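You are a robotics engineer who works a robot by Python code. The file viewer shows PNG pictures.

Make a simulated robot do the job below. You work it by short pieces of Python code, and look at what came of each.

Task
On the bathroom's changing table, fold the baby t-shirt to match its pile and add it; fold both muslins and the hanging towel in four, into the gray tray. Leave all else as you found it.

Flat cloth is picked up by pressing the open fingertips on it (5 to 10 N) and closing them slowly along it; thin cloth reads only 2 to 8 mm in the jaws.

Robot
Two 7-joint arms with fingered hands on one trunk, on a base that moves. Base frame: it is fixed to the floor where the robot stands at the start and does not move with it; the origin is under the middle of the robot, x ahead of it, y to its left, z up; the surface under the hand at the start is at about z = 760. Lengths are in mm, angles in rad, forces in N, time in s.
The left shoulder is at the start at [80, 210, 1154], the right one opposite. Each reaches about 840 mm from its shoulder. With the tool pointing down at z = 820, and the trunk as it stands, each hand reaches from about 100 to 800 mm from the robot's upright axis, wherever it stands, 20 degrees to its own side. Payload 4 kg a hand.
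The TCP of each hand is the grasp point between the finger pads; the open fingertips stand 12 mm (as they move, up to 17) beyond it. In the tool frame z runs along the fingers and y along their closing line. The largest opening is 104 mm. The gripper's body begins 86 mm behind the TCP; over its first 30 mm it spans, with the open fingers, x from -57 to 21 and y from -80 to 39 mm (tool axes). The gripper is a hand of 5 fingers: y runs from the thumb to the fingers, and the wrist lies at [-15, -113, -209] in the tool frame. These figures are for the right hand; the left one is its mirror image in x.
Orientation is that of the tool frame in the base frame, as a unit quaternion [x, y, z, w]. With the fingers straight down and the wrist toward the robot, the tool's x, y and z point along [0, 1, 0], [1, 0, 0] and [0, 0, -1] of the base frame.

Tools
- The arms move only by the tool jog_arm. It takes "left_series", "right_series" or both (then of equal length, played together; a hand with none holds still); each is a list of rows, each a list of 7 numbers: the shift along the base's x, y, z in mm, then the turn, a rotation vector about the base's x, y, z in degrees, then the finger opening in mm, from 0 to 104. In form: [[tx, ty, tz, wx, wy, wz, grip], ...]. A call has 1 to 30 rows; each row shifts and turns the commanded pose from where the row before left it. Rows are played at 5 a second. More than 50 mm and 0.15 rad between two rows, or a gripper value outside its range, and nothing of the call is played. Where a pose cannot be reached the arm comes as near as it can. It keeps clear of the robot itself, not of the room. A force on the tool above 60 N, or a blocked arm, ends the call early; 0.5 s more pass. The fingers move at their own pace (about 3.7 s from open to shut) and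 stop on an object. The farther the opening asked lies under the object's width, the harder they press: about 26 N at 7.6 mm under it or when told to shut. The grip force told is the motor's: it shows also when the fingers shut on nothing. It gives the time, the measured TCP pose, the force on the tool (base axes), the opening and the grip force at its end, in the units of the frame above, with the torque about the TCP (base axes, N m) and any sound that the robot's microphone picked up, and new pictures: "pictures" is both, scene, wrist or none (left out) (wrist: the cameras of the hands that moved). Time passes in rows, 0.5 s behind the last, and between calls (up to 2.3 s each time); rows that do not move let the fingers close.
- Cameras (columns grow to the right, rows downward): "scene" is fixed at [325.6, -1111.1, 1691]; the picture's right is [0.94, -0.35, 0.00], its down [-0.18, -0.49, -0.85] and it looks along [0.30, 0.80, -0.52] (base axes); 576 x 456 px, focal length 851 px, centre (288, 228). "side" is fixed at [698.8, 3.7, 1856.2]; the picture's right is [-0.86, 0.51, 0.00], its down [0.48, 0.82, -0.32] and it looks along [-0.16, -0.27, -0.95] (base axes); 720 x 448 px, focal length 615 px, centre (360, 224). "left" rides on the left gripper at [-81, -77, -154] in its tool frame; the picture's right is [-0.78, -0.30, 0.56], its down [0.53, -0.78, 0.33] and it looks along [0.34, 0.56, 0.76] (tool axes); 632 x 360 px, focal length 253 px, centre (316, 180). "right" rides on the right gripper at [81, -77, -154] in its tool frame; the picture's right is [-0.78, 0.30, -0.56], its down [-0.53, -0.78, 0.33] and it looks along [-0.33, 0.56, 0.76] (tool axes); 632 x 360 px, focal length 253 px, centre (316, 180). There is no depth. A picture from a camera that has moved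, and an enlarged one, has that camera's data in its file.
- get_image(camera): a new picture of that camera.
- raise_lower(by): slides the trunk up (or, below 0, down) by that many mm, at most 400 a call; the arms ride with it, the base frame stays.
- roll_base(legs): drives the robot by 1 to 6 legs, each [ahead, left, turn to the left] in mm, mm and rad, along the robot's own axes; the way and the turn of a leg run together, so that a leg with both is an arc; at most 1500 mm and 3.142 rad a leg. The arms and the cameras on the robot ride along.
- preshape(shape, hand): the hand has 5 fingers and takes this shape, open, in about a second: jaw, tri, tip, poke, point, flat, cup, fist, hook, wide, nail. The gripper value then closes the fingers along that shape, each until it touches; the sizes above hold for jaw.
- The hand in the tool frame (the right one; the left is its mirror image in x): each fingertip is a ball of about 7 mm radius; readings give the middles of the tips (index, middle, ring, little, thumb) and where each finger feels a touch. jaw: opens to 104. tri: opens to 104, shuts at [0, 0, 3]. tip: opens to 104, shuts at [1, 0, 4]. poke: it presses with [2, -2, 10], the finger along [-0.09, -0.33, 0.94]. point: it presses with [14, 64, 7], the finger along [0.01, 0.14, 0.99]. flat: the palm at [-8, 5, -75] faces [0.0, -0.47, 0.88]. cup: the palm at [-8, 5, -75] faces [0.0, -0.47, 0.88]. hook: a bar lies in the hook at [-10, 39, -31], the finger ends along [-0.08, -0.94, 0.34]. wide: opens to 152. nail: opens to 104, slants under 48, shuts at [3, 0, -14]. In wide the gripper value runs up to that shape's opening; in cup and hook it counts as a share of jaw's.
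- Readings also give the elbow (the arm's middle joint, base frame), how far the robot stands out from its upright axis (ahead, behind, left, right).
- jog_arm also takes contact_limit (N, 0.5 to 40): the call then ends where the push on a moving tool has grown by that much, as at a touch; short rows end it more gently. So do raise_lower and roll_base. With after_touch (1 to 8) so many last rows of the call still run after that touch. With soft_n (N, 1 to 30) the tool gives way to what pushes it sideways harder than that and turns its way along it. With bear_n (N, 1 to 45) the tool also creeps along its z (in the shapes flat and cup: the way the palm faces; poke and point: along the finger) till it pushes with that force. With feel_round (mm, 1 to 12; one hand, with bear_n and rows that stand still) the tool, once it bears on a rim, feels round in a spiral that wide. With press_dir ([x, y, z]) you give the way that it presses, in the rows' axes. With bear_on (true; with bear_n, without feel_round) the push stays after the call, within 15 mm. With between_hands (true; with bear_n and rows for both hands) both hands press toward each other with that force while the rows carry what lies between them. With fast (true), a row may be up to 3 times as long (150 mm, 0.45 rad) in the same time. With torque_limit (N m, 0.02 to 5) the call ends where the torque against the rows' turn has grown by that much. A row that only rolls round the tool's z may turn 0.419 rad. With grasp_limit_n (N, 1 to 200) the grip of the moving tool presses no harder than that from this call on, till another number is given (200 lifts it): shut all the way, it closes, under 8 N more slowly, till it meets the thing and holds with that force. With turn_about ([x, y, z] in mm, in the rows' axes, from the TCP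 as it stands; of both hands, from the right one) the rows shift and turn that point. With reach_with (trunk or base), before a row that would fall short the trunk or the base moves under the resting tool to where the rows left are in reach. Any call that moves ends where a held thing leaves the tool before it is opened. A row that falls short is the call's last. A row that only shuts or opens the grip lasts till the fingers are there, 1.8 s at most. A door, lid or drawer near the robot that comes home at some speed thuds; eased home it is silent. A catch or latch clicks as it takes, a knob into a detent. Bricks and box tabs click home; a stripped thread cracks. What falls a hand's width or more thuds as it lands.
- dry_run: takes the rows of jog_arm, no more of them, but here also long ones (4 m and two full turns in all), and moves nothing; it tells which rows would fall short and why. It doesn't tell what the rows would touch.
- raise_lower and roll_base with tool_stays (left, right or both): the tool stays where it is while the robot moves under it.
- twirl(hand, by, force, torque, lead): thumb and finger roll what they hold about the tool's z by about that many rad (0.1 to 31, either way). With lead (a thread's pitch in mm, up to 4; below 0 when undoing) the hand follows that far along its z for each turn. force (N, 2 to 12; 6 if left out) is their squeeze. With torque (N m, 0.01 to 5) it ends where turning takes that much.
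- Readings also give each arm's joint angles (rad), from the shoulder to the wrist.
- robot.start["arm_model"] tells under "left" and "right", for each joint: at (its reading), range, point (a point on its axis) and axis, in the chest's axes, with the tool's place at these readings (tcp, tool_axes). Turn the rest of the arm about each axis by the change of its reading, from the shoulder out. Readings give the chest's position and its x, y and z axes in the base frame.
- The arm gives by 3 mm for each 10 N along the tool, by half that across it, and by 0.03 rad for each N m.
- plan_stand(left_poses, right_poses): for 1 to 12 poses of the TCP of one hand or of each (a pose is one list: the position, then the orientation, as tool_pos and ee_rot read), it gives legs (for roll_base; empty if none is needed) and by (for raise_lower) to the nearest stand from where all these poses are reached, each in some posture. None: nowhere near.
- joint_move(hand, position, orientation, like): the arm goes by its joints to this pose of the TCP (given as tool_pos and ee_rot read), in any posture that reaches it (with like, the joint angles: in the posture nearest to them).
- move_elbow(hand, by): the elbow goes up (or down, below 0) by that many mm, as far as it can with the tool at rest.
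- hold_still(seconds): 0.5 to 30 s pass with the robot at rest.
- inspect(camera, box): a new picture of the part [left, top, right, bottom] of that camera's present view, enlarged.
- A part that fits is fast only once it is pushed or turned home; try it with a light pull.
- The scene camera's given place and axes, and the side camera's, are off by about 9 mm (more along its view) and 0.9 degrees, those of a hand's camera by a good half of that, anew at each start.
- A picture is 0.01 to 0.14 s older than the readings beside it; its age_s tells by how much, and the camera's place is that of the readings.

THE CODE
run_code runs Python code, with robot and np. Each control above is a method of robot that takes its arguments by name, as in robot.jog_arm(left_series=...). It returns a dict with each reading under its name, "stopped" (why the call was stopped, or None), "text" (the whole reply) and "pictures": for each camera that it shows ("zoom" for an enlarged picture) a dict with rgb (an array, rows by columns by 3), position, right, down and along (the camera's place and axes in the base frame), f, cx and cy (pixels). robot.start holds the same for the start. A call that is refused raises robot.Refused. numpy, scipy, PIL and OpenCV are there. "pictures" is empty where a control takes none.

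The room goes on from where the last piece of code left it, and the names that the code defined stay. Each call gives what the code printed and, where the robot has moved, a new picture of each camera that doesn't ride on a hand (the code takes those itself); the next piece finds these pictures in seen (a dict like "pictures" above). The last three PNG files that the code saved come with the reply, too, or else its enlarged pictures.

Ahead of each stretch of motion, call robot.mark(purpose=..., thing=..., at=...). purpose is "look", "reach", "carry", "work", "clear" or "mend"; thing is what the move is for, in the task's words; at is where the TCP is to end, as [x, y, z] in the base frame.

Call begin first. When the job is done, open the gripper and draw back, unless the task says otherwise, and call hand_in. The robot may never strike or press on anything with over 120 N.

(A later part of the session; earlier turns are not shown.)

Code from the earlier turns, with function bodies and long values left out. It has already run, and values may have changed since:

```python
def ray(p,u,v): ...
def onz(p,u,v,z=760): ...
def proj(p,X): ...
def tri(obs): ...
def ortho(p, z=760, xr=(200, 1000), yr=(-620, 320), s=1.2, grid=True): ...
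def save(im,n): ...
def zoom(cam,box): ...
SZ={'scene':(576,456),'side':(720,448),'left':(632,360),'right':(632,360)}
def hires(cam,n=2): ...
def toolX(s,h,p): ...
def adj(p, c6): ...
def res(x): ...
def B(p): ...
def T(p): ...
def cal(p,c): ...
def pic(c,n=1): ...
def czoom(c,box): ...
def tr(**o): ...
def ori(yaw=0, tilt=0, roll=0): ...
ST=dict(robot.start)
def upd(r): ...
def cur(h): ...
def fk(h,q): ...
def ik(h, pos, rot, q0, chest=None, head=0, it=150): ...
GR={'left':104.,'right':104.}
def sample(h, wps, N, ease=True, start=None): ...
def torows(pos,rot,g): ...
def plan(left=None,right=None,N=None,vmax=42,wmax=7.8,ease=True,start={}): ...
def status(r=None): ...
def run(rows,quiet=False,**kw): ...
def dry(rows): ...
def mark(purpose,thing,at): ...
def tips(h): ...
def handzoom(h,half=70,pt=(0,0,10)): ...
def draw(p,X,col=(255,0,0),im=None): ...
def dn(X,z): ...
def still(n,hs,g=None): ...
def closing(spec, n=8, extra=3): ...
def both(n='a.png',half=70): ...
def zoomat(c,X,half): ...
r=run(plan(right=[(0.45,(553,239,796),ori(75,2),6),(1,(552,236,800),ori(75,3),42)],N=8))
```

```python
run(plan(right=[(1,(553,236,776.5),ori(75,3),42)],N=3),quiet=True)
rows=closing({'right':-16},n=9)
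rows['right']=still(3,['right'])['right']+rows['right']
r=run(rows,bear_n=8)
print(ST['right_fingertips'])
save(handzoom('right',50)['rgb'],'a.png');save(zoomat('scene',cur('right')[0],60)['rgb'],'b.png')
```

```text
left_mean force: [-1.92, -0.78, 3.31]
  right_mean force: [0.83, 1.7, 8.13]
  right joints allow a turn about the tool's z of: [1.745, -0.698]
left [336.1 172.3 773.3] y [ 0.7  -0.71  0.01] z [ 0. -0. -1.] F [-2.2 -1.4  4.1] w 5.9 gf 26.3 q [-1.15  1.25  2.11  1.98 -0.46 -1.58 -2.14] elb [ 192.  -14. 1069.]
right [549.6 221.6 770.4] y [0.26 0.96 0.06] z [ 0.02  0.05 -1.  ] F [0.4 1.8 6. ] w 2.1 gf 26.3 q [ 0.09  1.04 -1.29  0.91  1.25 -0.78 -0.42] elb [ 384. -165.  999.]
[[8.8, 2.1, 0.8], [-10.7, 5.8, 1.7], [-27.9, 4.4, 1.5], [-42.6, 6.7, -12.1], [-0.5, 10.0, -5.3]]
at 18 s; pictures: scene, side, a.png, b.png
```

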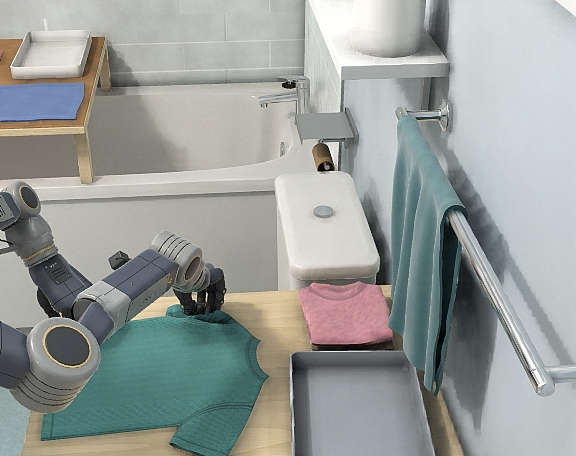

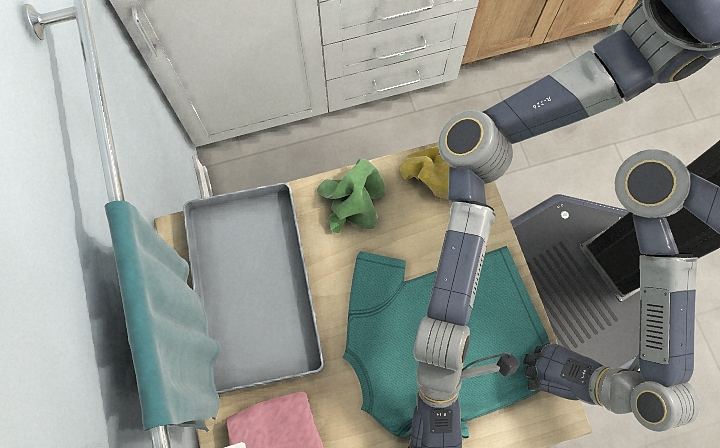

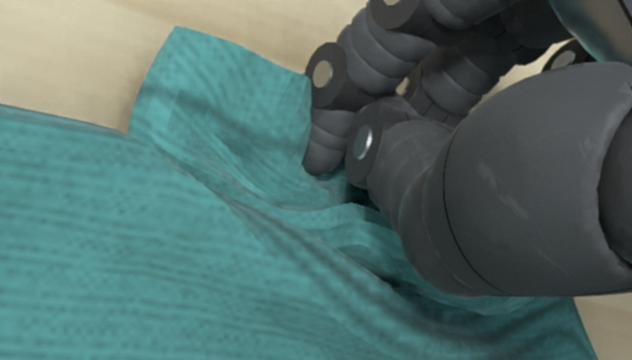

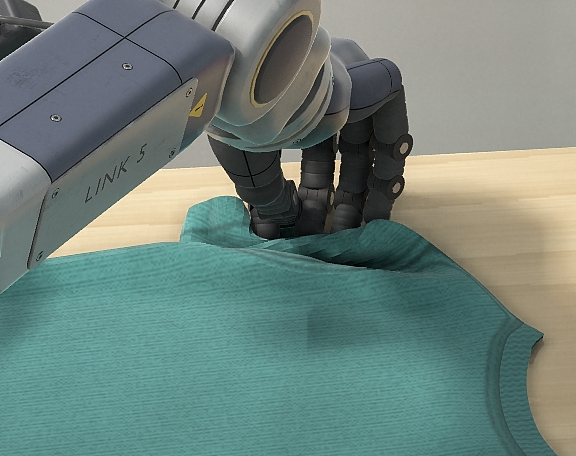

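```python
mark('work','baby t-shirt (fold left side in)',(548,205,815))
r=run(plan(left=[(1,(338,170,793),ori(-52,-8),0)],right=[(1,(550,208,812),ori(78,7),0)],N=5))
print(ST['left_fingertips'],ST['right_fingertips'])
L,Rr=both('a.png',90)
save(zoomat('scene',(480,130,780),110)['rgb'],'b.png')
save(ortho(pic('side',2),762,(250,750),(-250,320),1.8),'c.png')
```

```text
STOPPED stopped in row 2 (right hand): the held thing left the tool; the commanded pose is now the measured one
  left joints allow a turn about the tool's z of: [1.396, -0.698]
  right joints allow a turn about the tool's z of: [1.745, -0.698]
  stopped in row 2 (right hand): the held thing left the tool; the commanded pose is now the measured one
left [337.2 171.8 777. ] y [ 0.69 -0.73 -0.03] z [-0.02  0.02 -1.  ] F [-1.8 -0.   0.4] w 5.7 gf 26.2 q [-1.16  1.25  2.08  1.98 -0.51 -1.57 -2.12] elb [ 187.  -17. 1070.]
right [549.2 217.1 774.9] y [0.25 0.97 0.06] z [ 0.02  0.06 -1.  ] F [ 0.2  0.1 -0.8] w 1.4 gf 26.3 q [ 0.12  1.04 -1.28  0.94  1.25 -0.8  -0.43] elb [ 384. -173.  998.]
[[-5.0, 13.8, 4.0], [11.7, 9.6, 4.1], [26.6, 5.4, 0.0], [43.2, 7.0, -12.0], [-1.1, -1.4, 0.4]] [[9.8, 0.4, 1.0], [-10.2, 4.6, 1.5], [-28.1, 3.2, 2.3], [-43.1, 5.4, -12.6], [1.3, 12.1, -4.8]]
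at 18 s; pictures: scene, side, a.png, b.png, c.png
```

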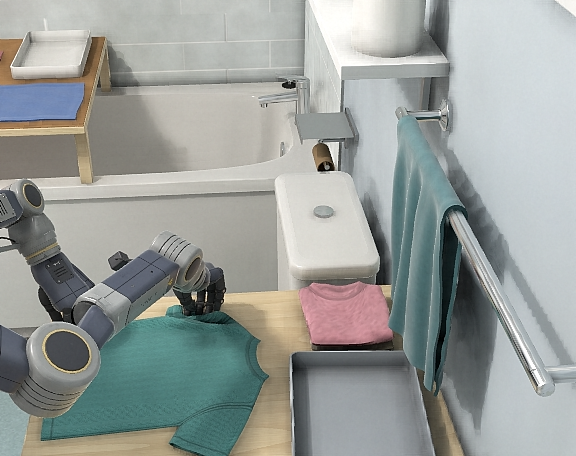

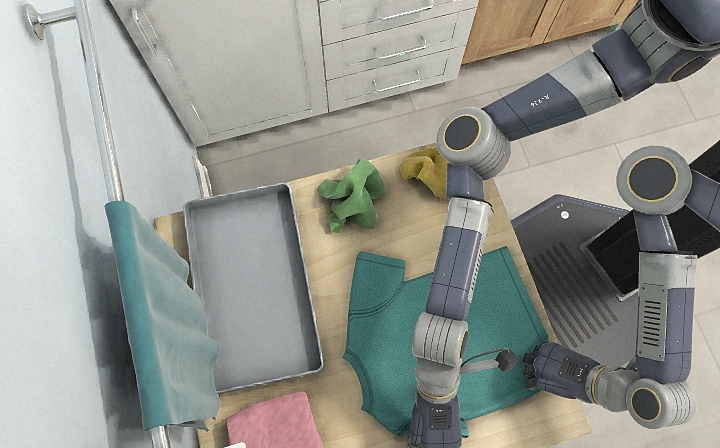

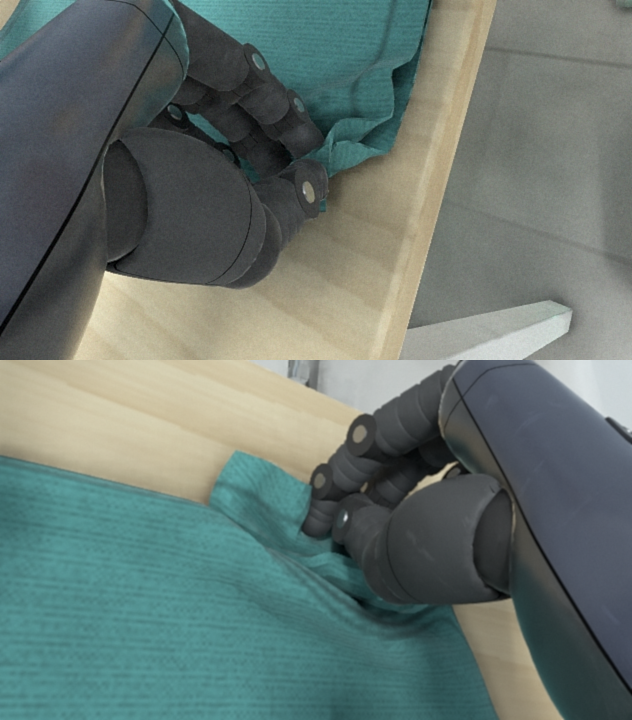

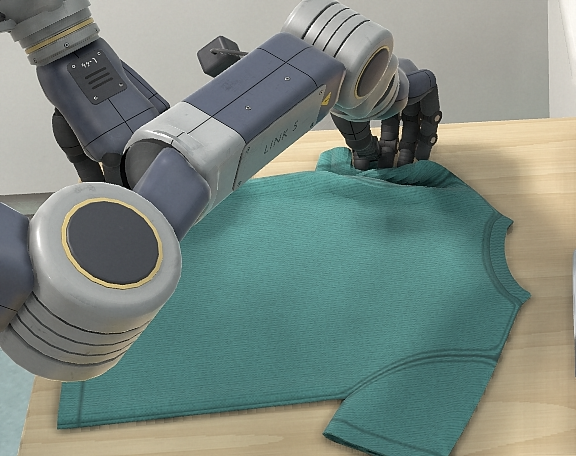

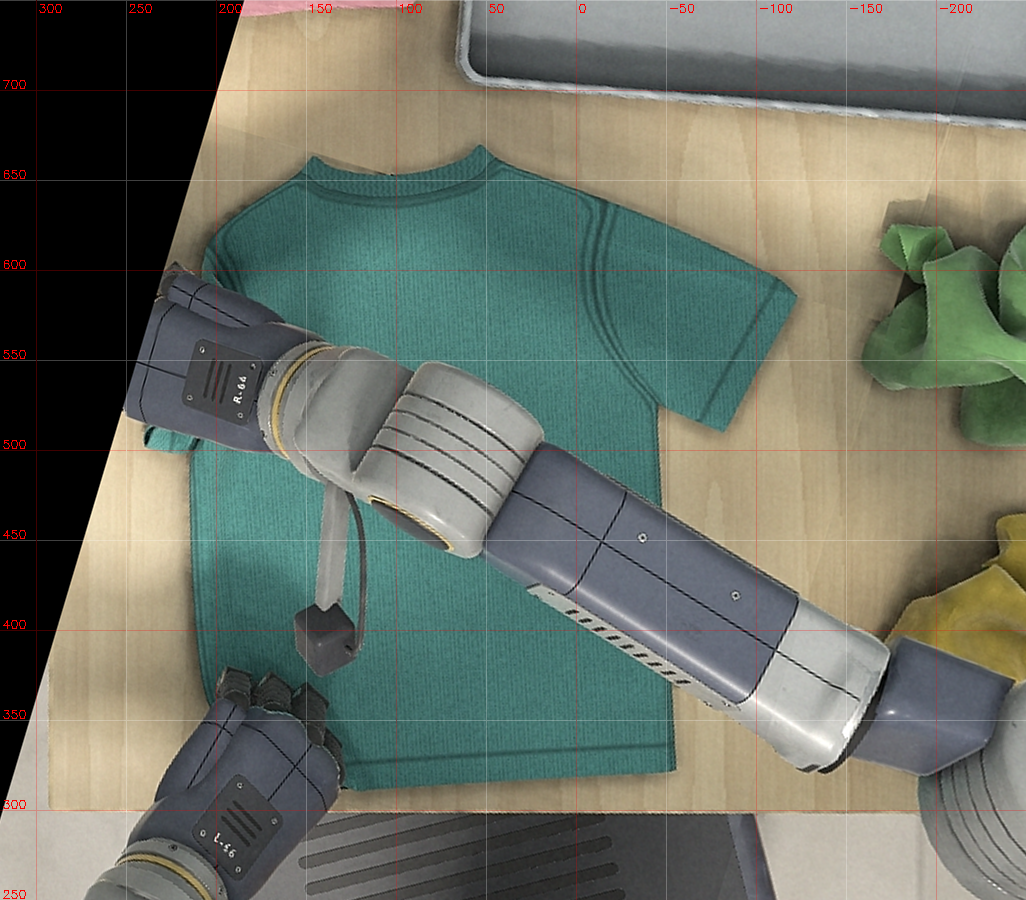

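```python
r=run(plan(left=[(1,(338,171,790),ori(-52,-8),0)],right=[(1,(550,214,808),ori(78,7),0)],N=4))
print(ST['left_fingertips'],ST['right_fingertips'])
L,Rr=both('a.png',90)
save(zoomat('scene',(530,190,780),70)['rgb'],'b.png')
```

```text
left joints allow a turn about the tool's z of: [1.396, -0.873]
  right joints allow a turn about the tool's z of: [1.92, -0.873]
left [338.1 171.1 790. ] y [ 0.61 -0.78 -0.13] z [-0.08  0.11 -0.99] F [-0.6  0.2  0.8] w 5.7 gf 25.8 q [-1.2   1.27  1.96  1.95 -0.68 -1.57 -2.05] elb [ 178.  -24. 1072.]
right [550.  214.1 808.3] y [0.21 0.97 0.12] z [ 0.02  0.12 -0.99] F [-0.4  0.4 -0.2] w 1.3 gf 5.4 q [ 0.17  1.05 -1.24  1.01  1.3  -0.84 -0.49] elb [ 385. -187.  999.]
[[-5.0, 13.8, 4.0], [11.7, 9.6, 4.1], [26.6, 5.4, 0.0], [43.2, 7.0, -12.0], [-1.1, -1.4, 0.4]] [[7.7, 2.4, 0.7], [-10.6, 4.3, 1.8], [-28.1, 3.2, 2.3], [-43.1, 5.4, -12.6], [-0.1, 10.9, -6.2]]
at 20 s; pictures: scene, side, a.png, b.png
```

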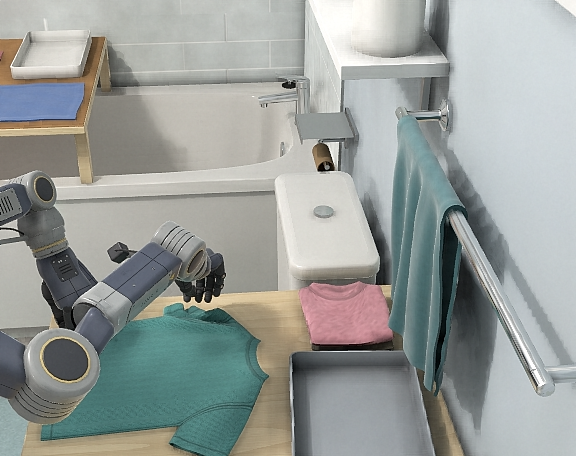

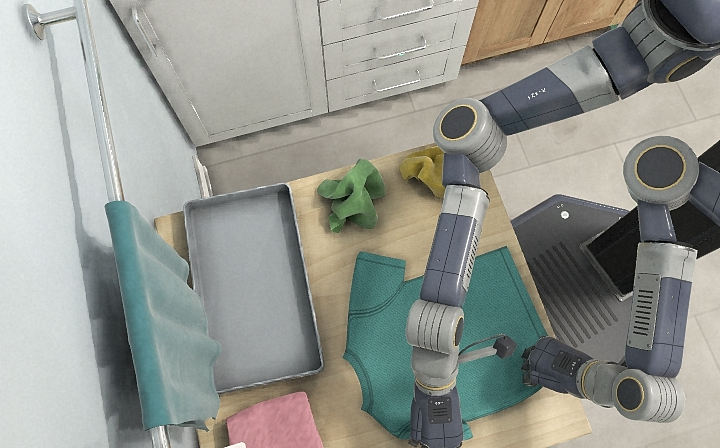

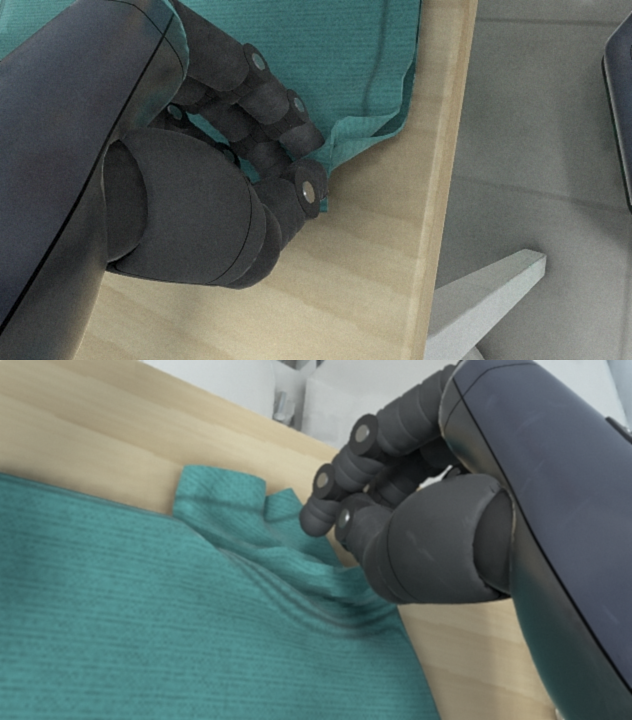

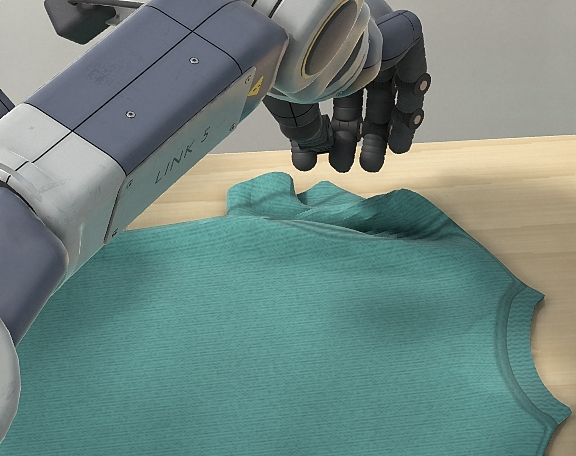

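```python
A=zoomat('scene',(550,215,775),38);Bz=handzoom('right',40,pt=(0,-5,45))
save(A['rgb'],'a.png');save(Bz['rgb'],'b.png')
save(np.hstack([ortho(pic('right',2),768,(470,670),(130,300),3),ortho(A,768,(470,670),(130,300),3)]),'c.png')
```

```text
at 20 s; pictures: a.png, b.png, c.png
```

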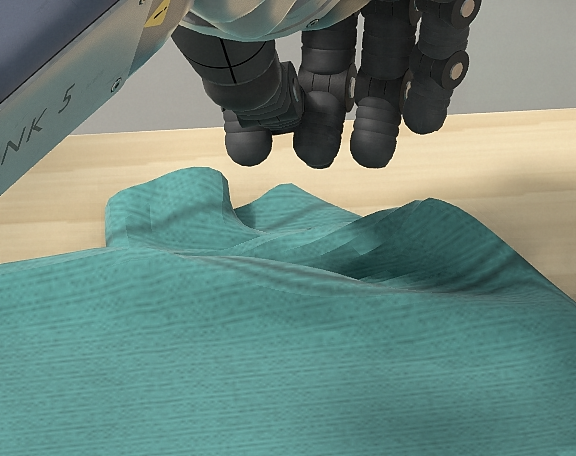

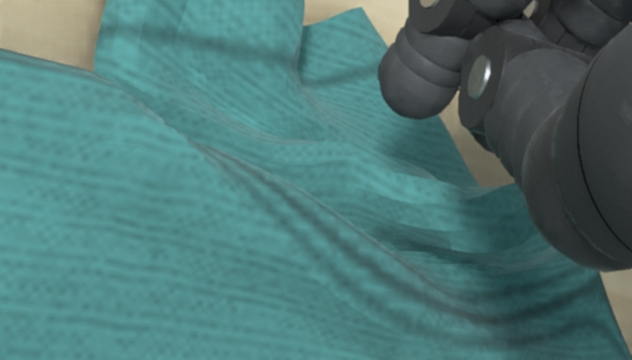

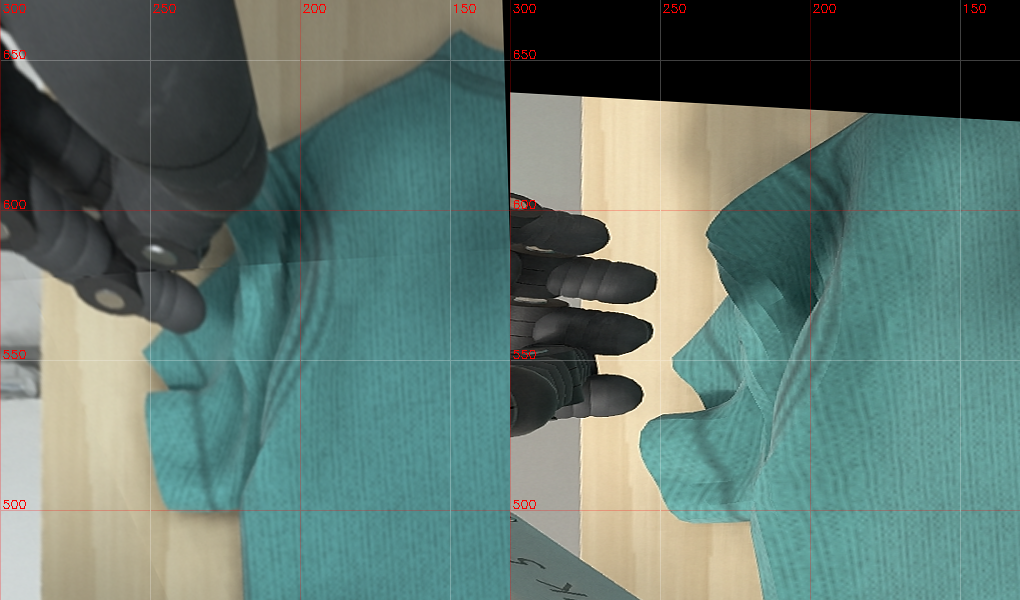

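```python
run(plan(right=[(0.6,(551,224,803),ori(80,2),26),(1,(551,225,777),ori(80,1),26)],N=8),quiet=True)
print(tips('right').round(1))
def closing2(spec,n,g1,pre=3,extra=2):
    rows={}
    for h,d in spec.items():
        y=cur(h)[1].apply([0,1,0]);y[2]=0;y/=np.linalg.norm(y);st=B(y*d/n)
        rows[h]=[[0,0,0,0,0,0,float(GR[h])]]*pre+[[*map(float,st),0,0,0,float(GR[h]+(g1-GR[h])*(i+1)/n)] for i in range(n)]+[[0,0,0,0,0,0,float(g1)]]*extra
    return rows
r=run(closing2({'right':0},5,9),bear_n=7)
print(ST['right_fingertips'])
save(handzoom('right',35)['rgb'],'a.png');save(zoomat('scene',cur('right')[0],38)['rgb'],'b.png')
```

```text
[[548.1 246.2 772.6]
 [564.8 243.4 772.4]
 [581.9 241.9 775.1]
 [596.3 238.9 787.8]
 [546.4 205.  773.1]]
  left_mean force: [-0.58, 0.21, 0.73]
  right_mean force: [-1.14, -0.22, 5.5]
  right joints allow a turn about the tool's z of: [1.745, -0.524]
left [337.7 171.1 790.1] y [ 0.62 -0.78 -0.14] z [-0.08  0.11 -0.99] F [-0.6  0.1  0.7] w 5.7 gf 26.3 q [-1.2   1.27  1.96  1.95 -0.67 -1.57 -2.05] elb [ 178.  -24. 1072.]
right [551.2 226.6 772.2] y [0.17 0.98 0.02] z [ 0.01  0.02 -1.  ] F [-0.1  0.4  6.8] w 8.1 gf 1.3 q [ 0.02  1.07 -1.22  0.8   1.33 -0.86 -0.58] elb [ 386. -146. 1005.]
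[[6.7, 9.3, 3.7], [-10.9, 9.5, 3.9], [-28.6, 6.5, 1.6], [-42.1, 8.3, -11.4], [-0.6, -7.0, 1.7]]
at 25 s; pictures: scene, side, a.png, b.png
```

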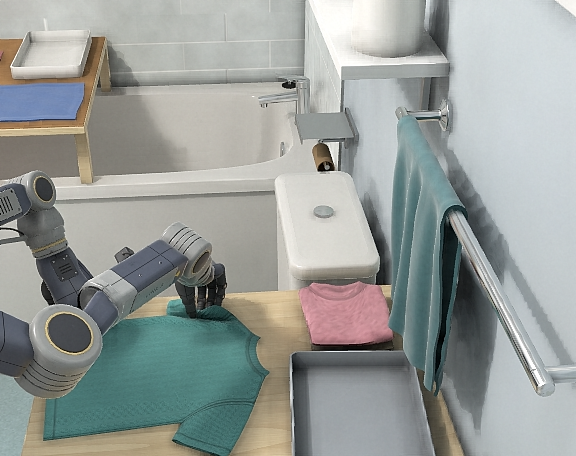

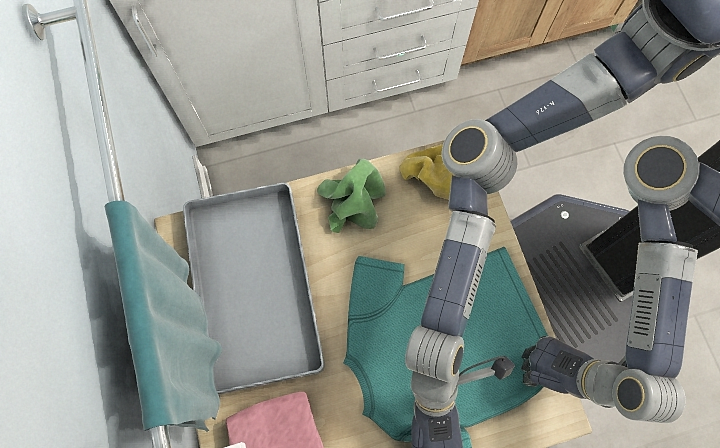

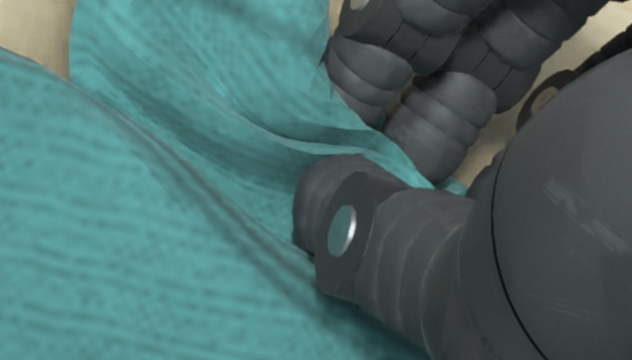

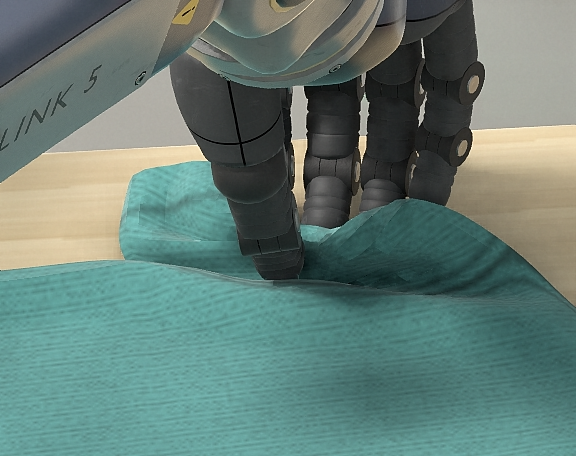

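```python
r=run(still(4,['right'],2.5),grasp_limit_n=12)
print(ST['right_fingertips'])
save(handzoom('right',35)['rgb'],'a.png')
```

```text
left_mean force: [-0.58, 0.21, 0.69]
  right_mean force: [-0.08, 0.28, 6.72]
  right joints allow a turn about the tool's z of: [1.745, -0.524]
left [337.8 171.  790. ] y [ 0.62 -0.78 -0.14] z [-0.08  0.11 -0.99] F [-0.6  0.1  0.7] w 5.7 gf 25.8 q [-1.2   1.27  1.96  1.95 -0.67 -1.57 -2.05] elb [ 178.  -24. 1072.]
right [551.6 226.5 772.5] y [0.17 0.98 0.02] z [ 0.01  0.02 -1.  ] F [ 0.1 -0.1  6.9] w 4.1 gf 6.4 q [ 0.02  1.07 -1.22  0.8   1.33 -0.86 -0.58] elb [ 386. -146. 1005.]
[[5.5, 9.4, 3.5], [-10.1, 7.9, 3.0], [-28.2, 4.9, 0.9], [-42.4, 5.3, -12.1], [0.0, -6.0, 1.6]]
at 26 s; pictures: scene, side, a.png
```

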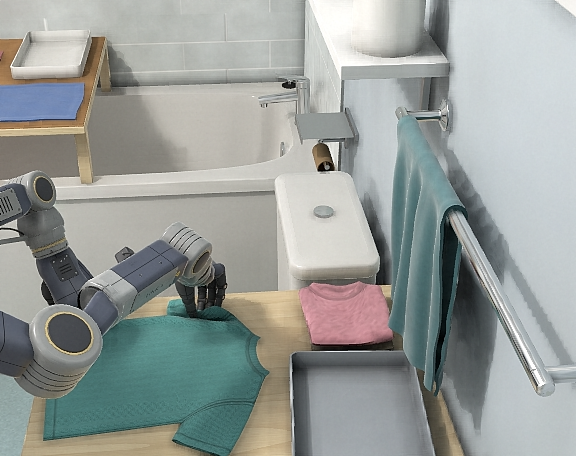

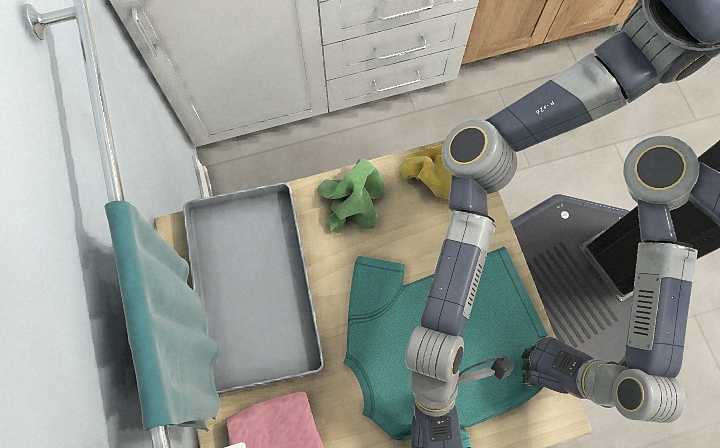

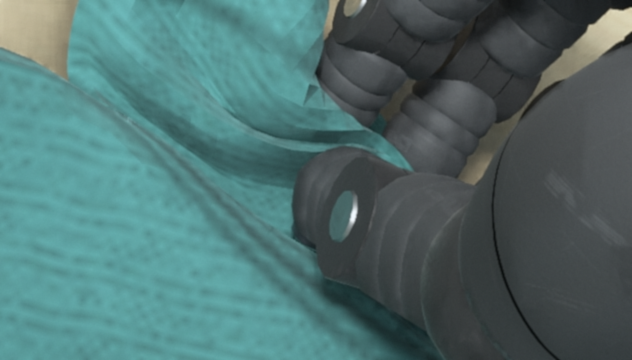

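```python
mark('work','baby t-shirt (fold left side in)',(548,205,825))
r=run(plan(left=[(1,(338,163,800),ori(-62,-14),None)],right=[(0.4,(551,225,790),ori(80,3),None),(1,(550,208,826),ori(84,9),None)],N=7))
print(ST['left_fingertips'],ST['right_fingertips'])
L,Rr=both('a.png',90)
save(zoomat('scene',(480,130,780),110)['rgb'],'b.png')
save(ortho(pic('side',2),762,(250,750),(-250,320),1.8),'c.png')
```

```text
left joints allow a turn about the tool's z of: [1.396, -1.047]
  right joints allow a turn about the tool's z of: [2.269, -0.873]
left [337.9 163.3 799.8] y [ 0.45 -0.86 -0.25] z [-0.12  0.22 -0.97] F [-0.1 -0.2 -0.5] w 5.7 gf 26.2 q [-1.25  1.26  1.84  1.89 -0.84 -1.61 -2.06] elb [ 164.  -31. 1069.]
right [549.7 206.6 821.7] y [0.1  0.98 0.15] z [ 0.02  0.15 -0.99] F [ 0.7  0.8 -0.4] w 0.0 gf 0.3 q [ 0.19  1.04 -1.16  1.01  1.38 -0.92 -0.69] elb [ 383. -189.  995.]
[[-5.0, 13.8, 4.0], [11.0, 8.4, 4.1], [26.6, 5.4, 0.0], [43.2, 7.0, -12.0], [-1.4, -2.3, 0.0]] [[5.5, 9.4, 3.5], [-11.4, 8.0, 4.1], [-27.4, 2.4, 1.3], [-42.1, 3.9, -11.7], [-0.5, -7.9, 2.8]]
at 28 s; pictures: scene, side, a.png, b.png, c.png
```

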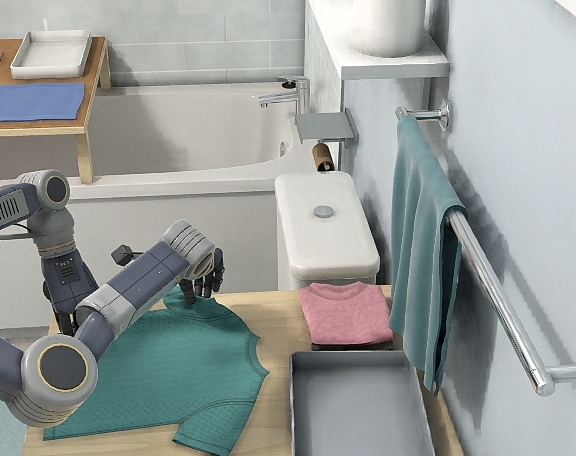

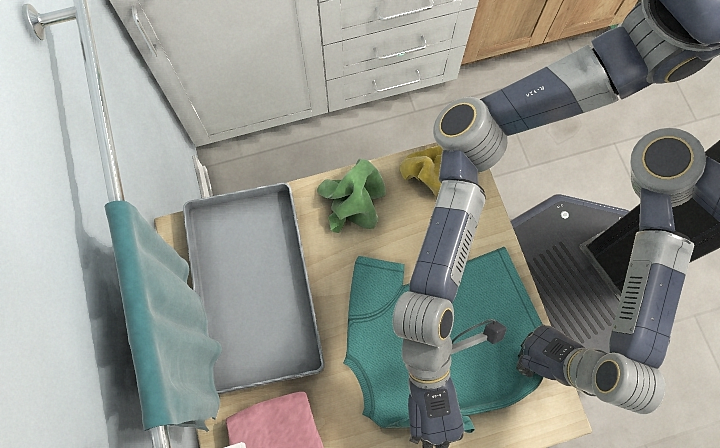

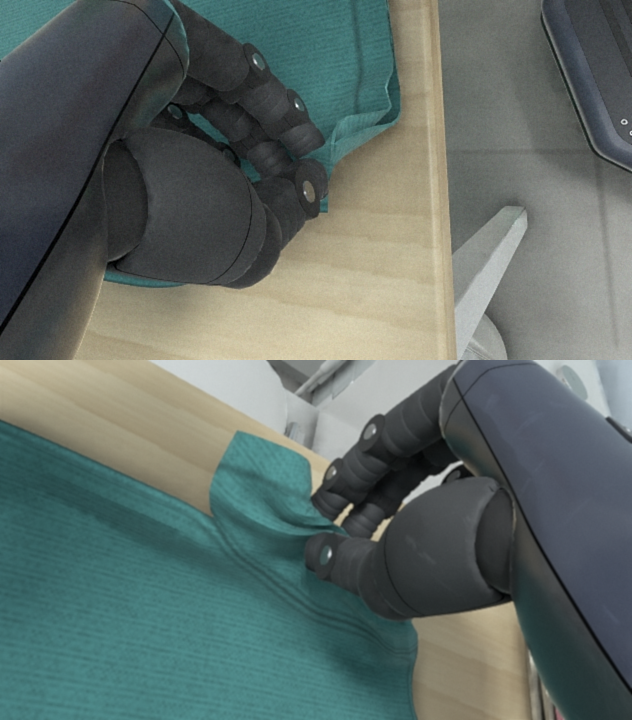

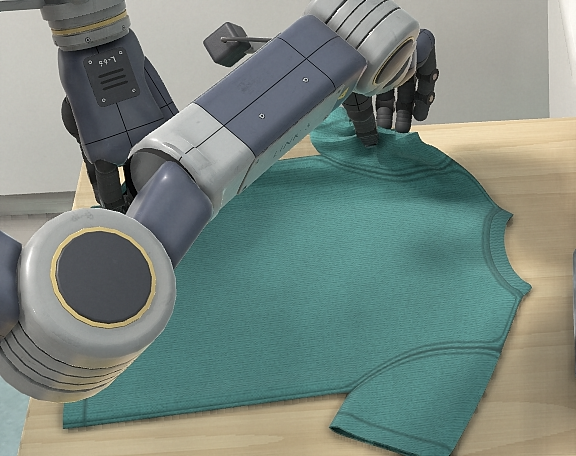

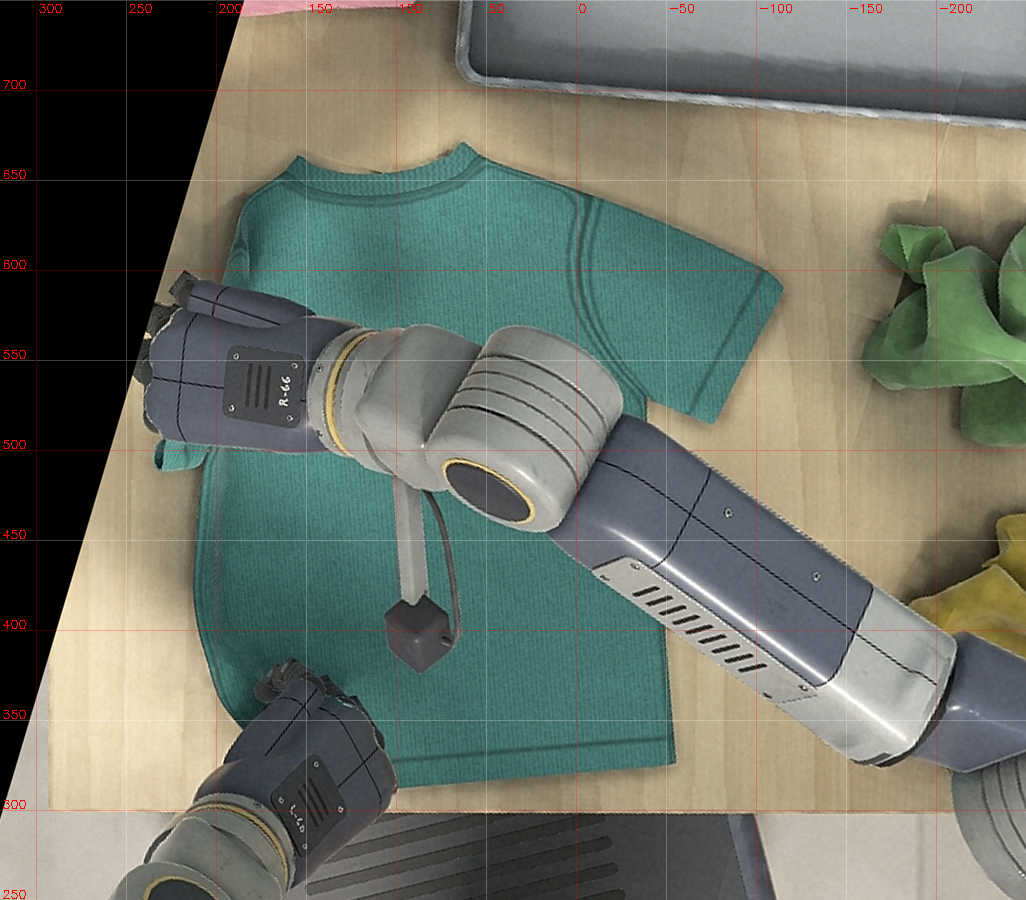

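```python
rows=plan(left=[(0.45,(336,142,803),ori(-82,-24),None),(1,(334,119,785),ori(-100,-35),None)],
          right=[(0.4,(556,160,838),ori(90,16),None),(0.75,(562,116,816),ori(95,22),None),(1,(565,96,787),ori(98,25),None)],N=14)
dry(rows)
mark('work','baby t-shirt (fold left side in)',(565,96,787))
r=run(rows)
L,Rr=both('a.png',110)
save(zoomat('scene',(480,130,780),110)['rgb'],'b.png')
save(ortho(pic('side',2),765,(250,750),(-250,320),1.8),'c.png')
```

```text
14 rows: every row is in reach
left fingertips at the last pose, as now bent (base frame): [[345.0, 31.0, 774.0], [361.0, 27.0, 777.0], [376.0, 22.0, 782.0], [387.0, 7.0, 791.0], [351.0, 39.0, 786.0]]
right fingertips at the last pose, as now bent (base frame): [[567.0, -30.0, 787.0], [583.0, -33.0, 787.0], [600.0, -41.0, 787.0], [614.0, -47.0, 799.0], [571.0, -47.0, 781.0]]
  left joints allow a turn about the tool's z of: [1.396, -0.524]
  right joints allow a turn about the tool's z of: [3.84, -0.698]
left [334.3 118.3 785. ] y [-0.14 -0.81 -0.57] z [ 0.1   0.56 -0.82] F [ 0.3 -1.2  2.1] w 5.7 gf 25.8 q [-1.57  1.12  1.68  1.7  -1.07 -1.55 -2.15] elb [  73.  -45. 1025.]
right [564.7  96.  787.2] y [-0.12  0.9   0.43] z [-0.06  0.42 -0.9 ] F [-1.   1.1  0.4] w 0.0 gf 0.5 q [ 0.42  0.87 -0.98  0.82  1.79 -1.21 -1.53] elb [ 344. -240.  953.]
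at 32 s; pictures: scene, side, a.png, b.png, c.png
```

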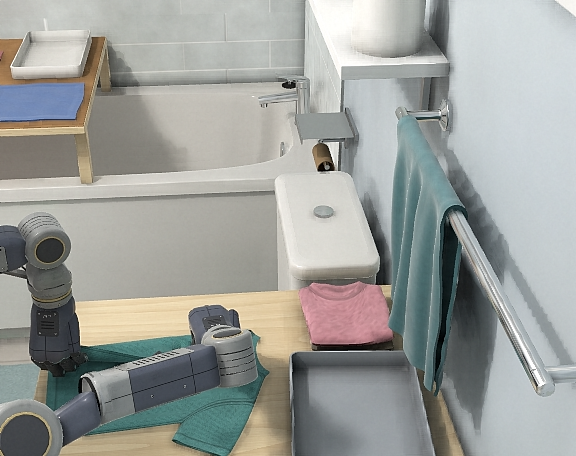

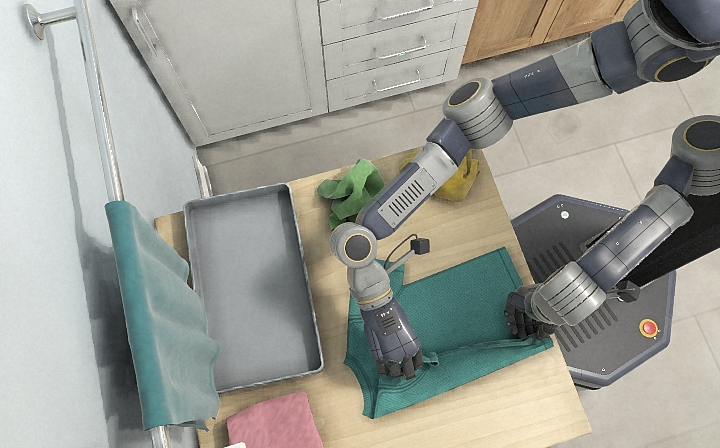

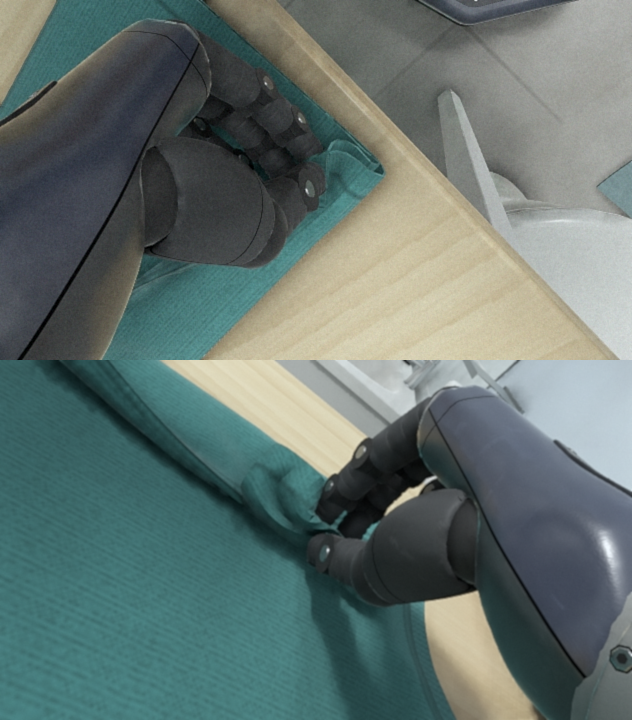

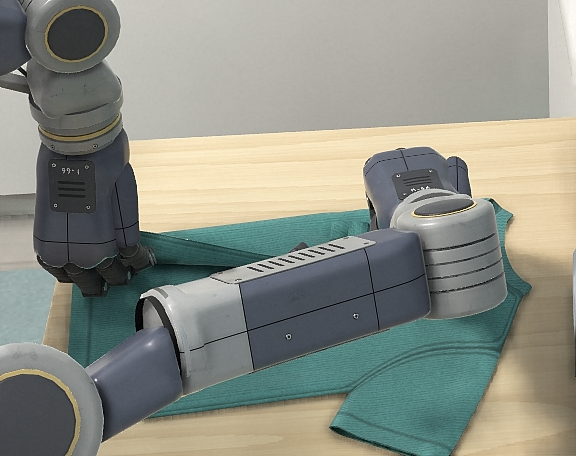

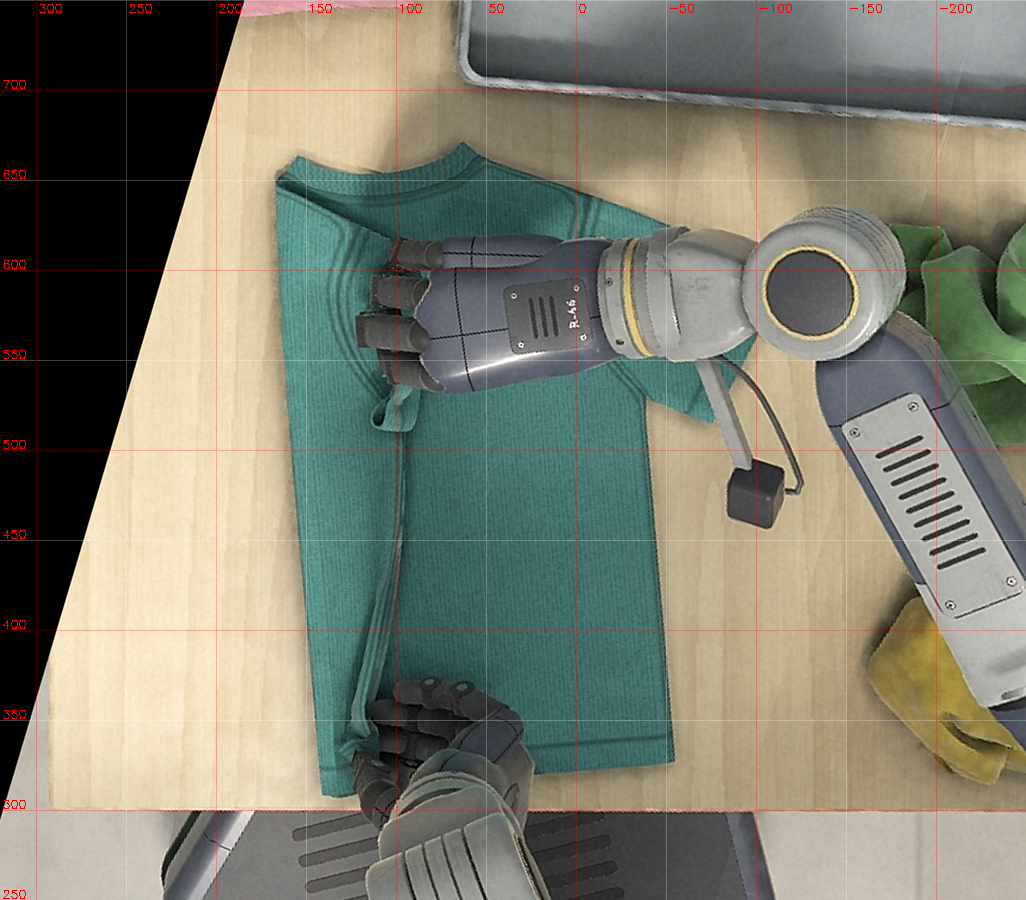

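```python
rows=plan(left=[(0.5,(334,128,789),None,None),(1,(333,133,784),None,None)],right=[(0.5,(564,107,793),None,None),(1,(563,113,785),None,None)],N=5)
r=run(rows)
L,Rr=both('a.png',110)
save(zoomat('scene',(480,130,780),110)['rgb'],'b.png')
def top(z=765,xr=(250,750),yr=(-250,320),s=1.8,c='side',n=2): return ortho(pic(c,n),z,xr,yr,s)
save(top(),'c.png')
```

```text
left joints allow a turn about the tool's z of: [1.396, -0.698]
  right joints allow a turn about the tool's z of: [3.84, -0.698]
left [333.  133.3 784.8] y [-0.14 -0.81 -0.57] z [ 0.1   0.56 -0.82] F [ 0.3 -2.2  2.1] w 5.7 gf 26.0 q [-1.55  1.1   1.68  1.73 -1.06 -1.56 -2.2 ] elb [  77.  -42. 1021.]
right [563.2 112.5 784.8] y [-0.12  0.9   0.43] z [-0.06  0.42 -0.9 ] F [-0.7 -0.4  0. ] w 0.0 gf 0.4 q [ 0.37  0.87 -0.96  0.8   1.79 -1.18 -1.52] elb [ 347. -230.  953.]
at 33 s; pictures: scene, side, a.png, b.png, c.png
```

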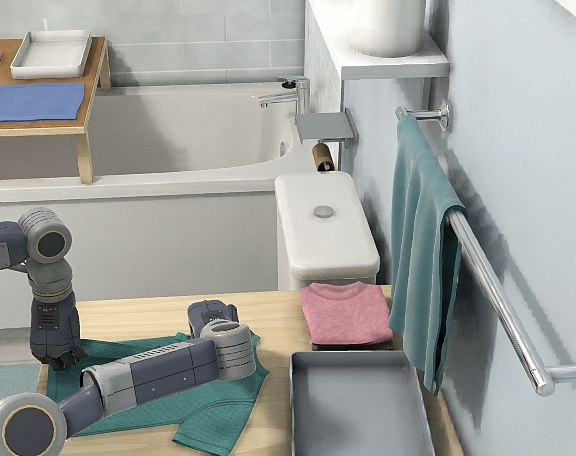

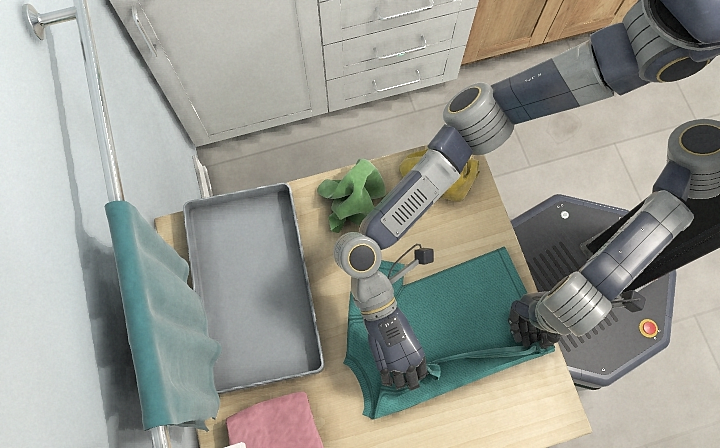

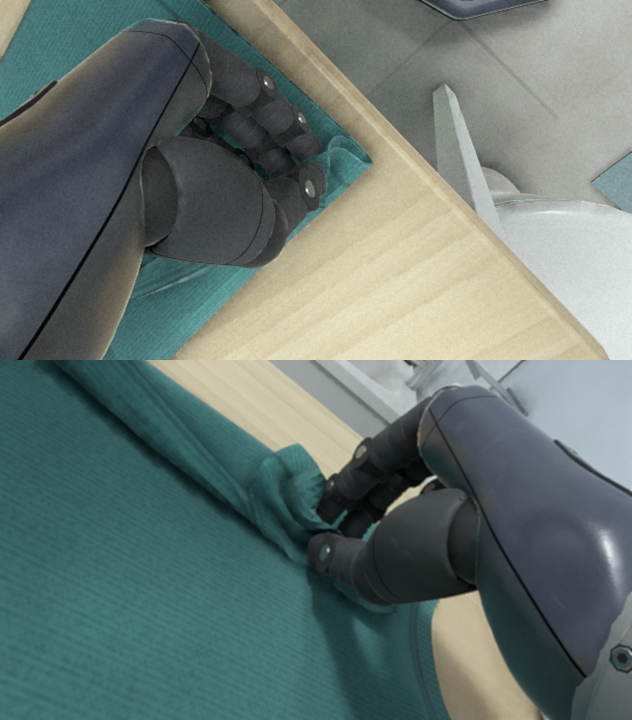

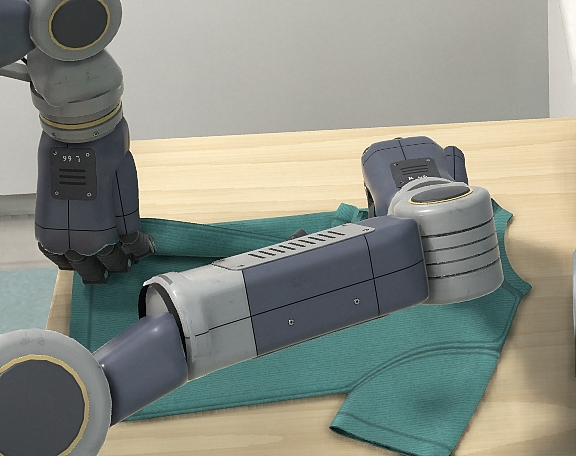

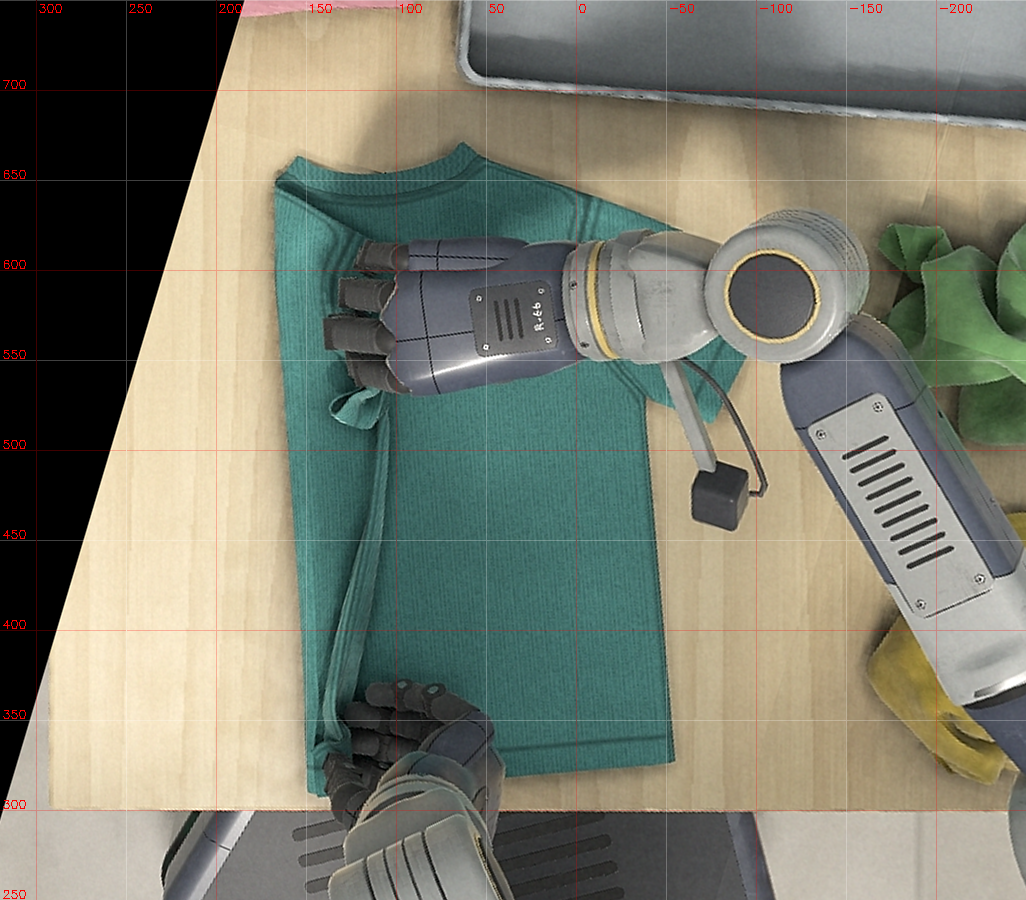

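```python
mark('mend','baby t-shirt (move left fold outward)',(562,118,786))
rows=plan(left=[(0.5,(333,142,794),None,None),(1,(333,131,785),None,None)],right=[(0.25,(560,150,822),ori(94,20),None),(0.5,(557,186,828),ori(92,16),None),(0.78,(560,148,815),ori(95,20),None),(1,(563,120,786),ori(98,22),None)],N=14)
r=run(rows)
L,Rr=both('a.png',110)
save(zoomat('scene',(480,130,780),110)['rgb'],'b.png')
save(top(),'c.png')
```

```text
left joints allow a turn about the tool's z of: [1.396, -0.524]
  right joints allow a turn about the tool's z of: [3.665, -0.698]
left [333.  130.9 784.6] y [-0.14 -0.81 -0.57] z [ 0.1   0.56 -0.82] F [ 0.1 -0.2  1.7] w 5.7 gf 25.7 q [-1.56  1.11  1.69  1.73 -1.06 -1.55 -2.2 ] elb [  77.  -43. 1023.]
right [563.5 119.8 786.1] y [-0.13  0.92  0.37] z [-0.05  0.37 -0.93] F [-1.2  0.1 -1. ] w 0.0 gf 0.4 q [ 0.36  0.9  -1.01  0.82  1.76 -1.15 -1.45] elb [ 353. -229.  960.]
at 36 s; pictures: scene, side, a.png, b.png, c.png
```

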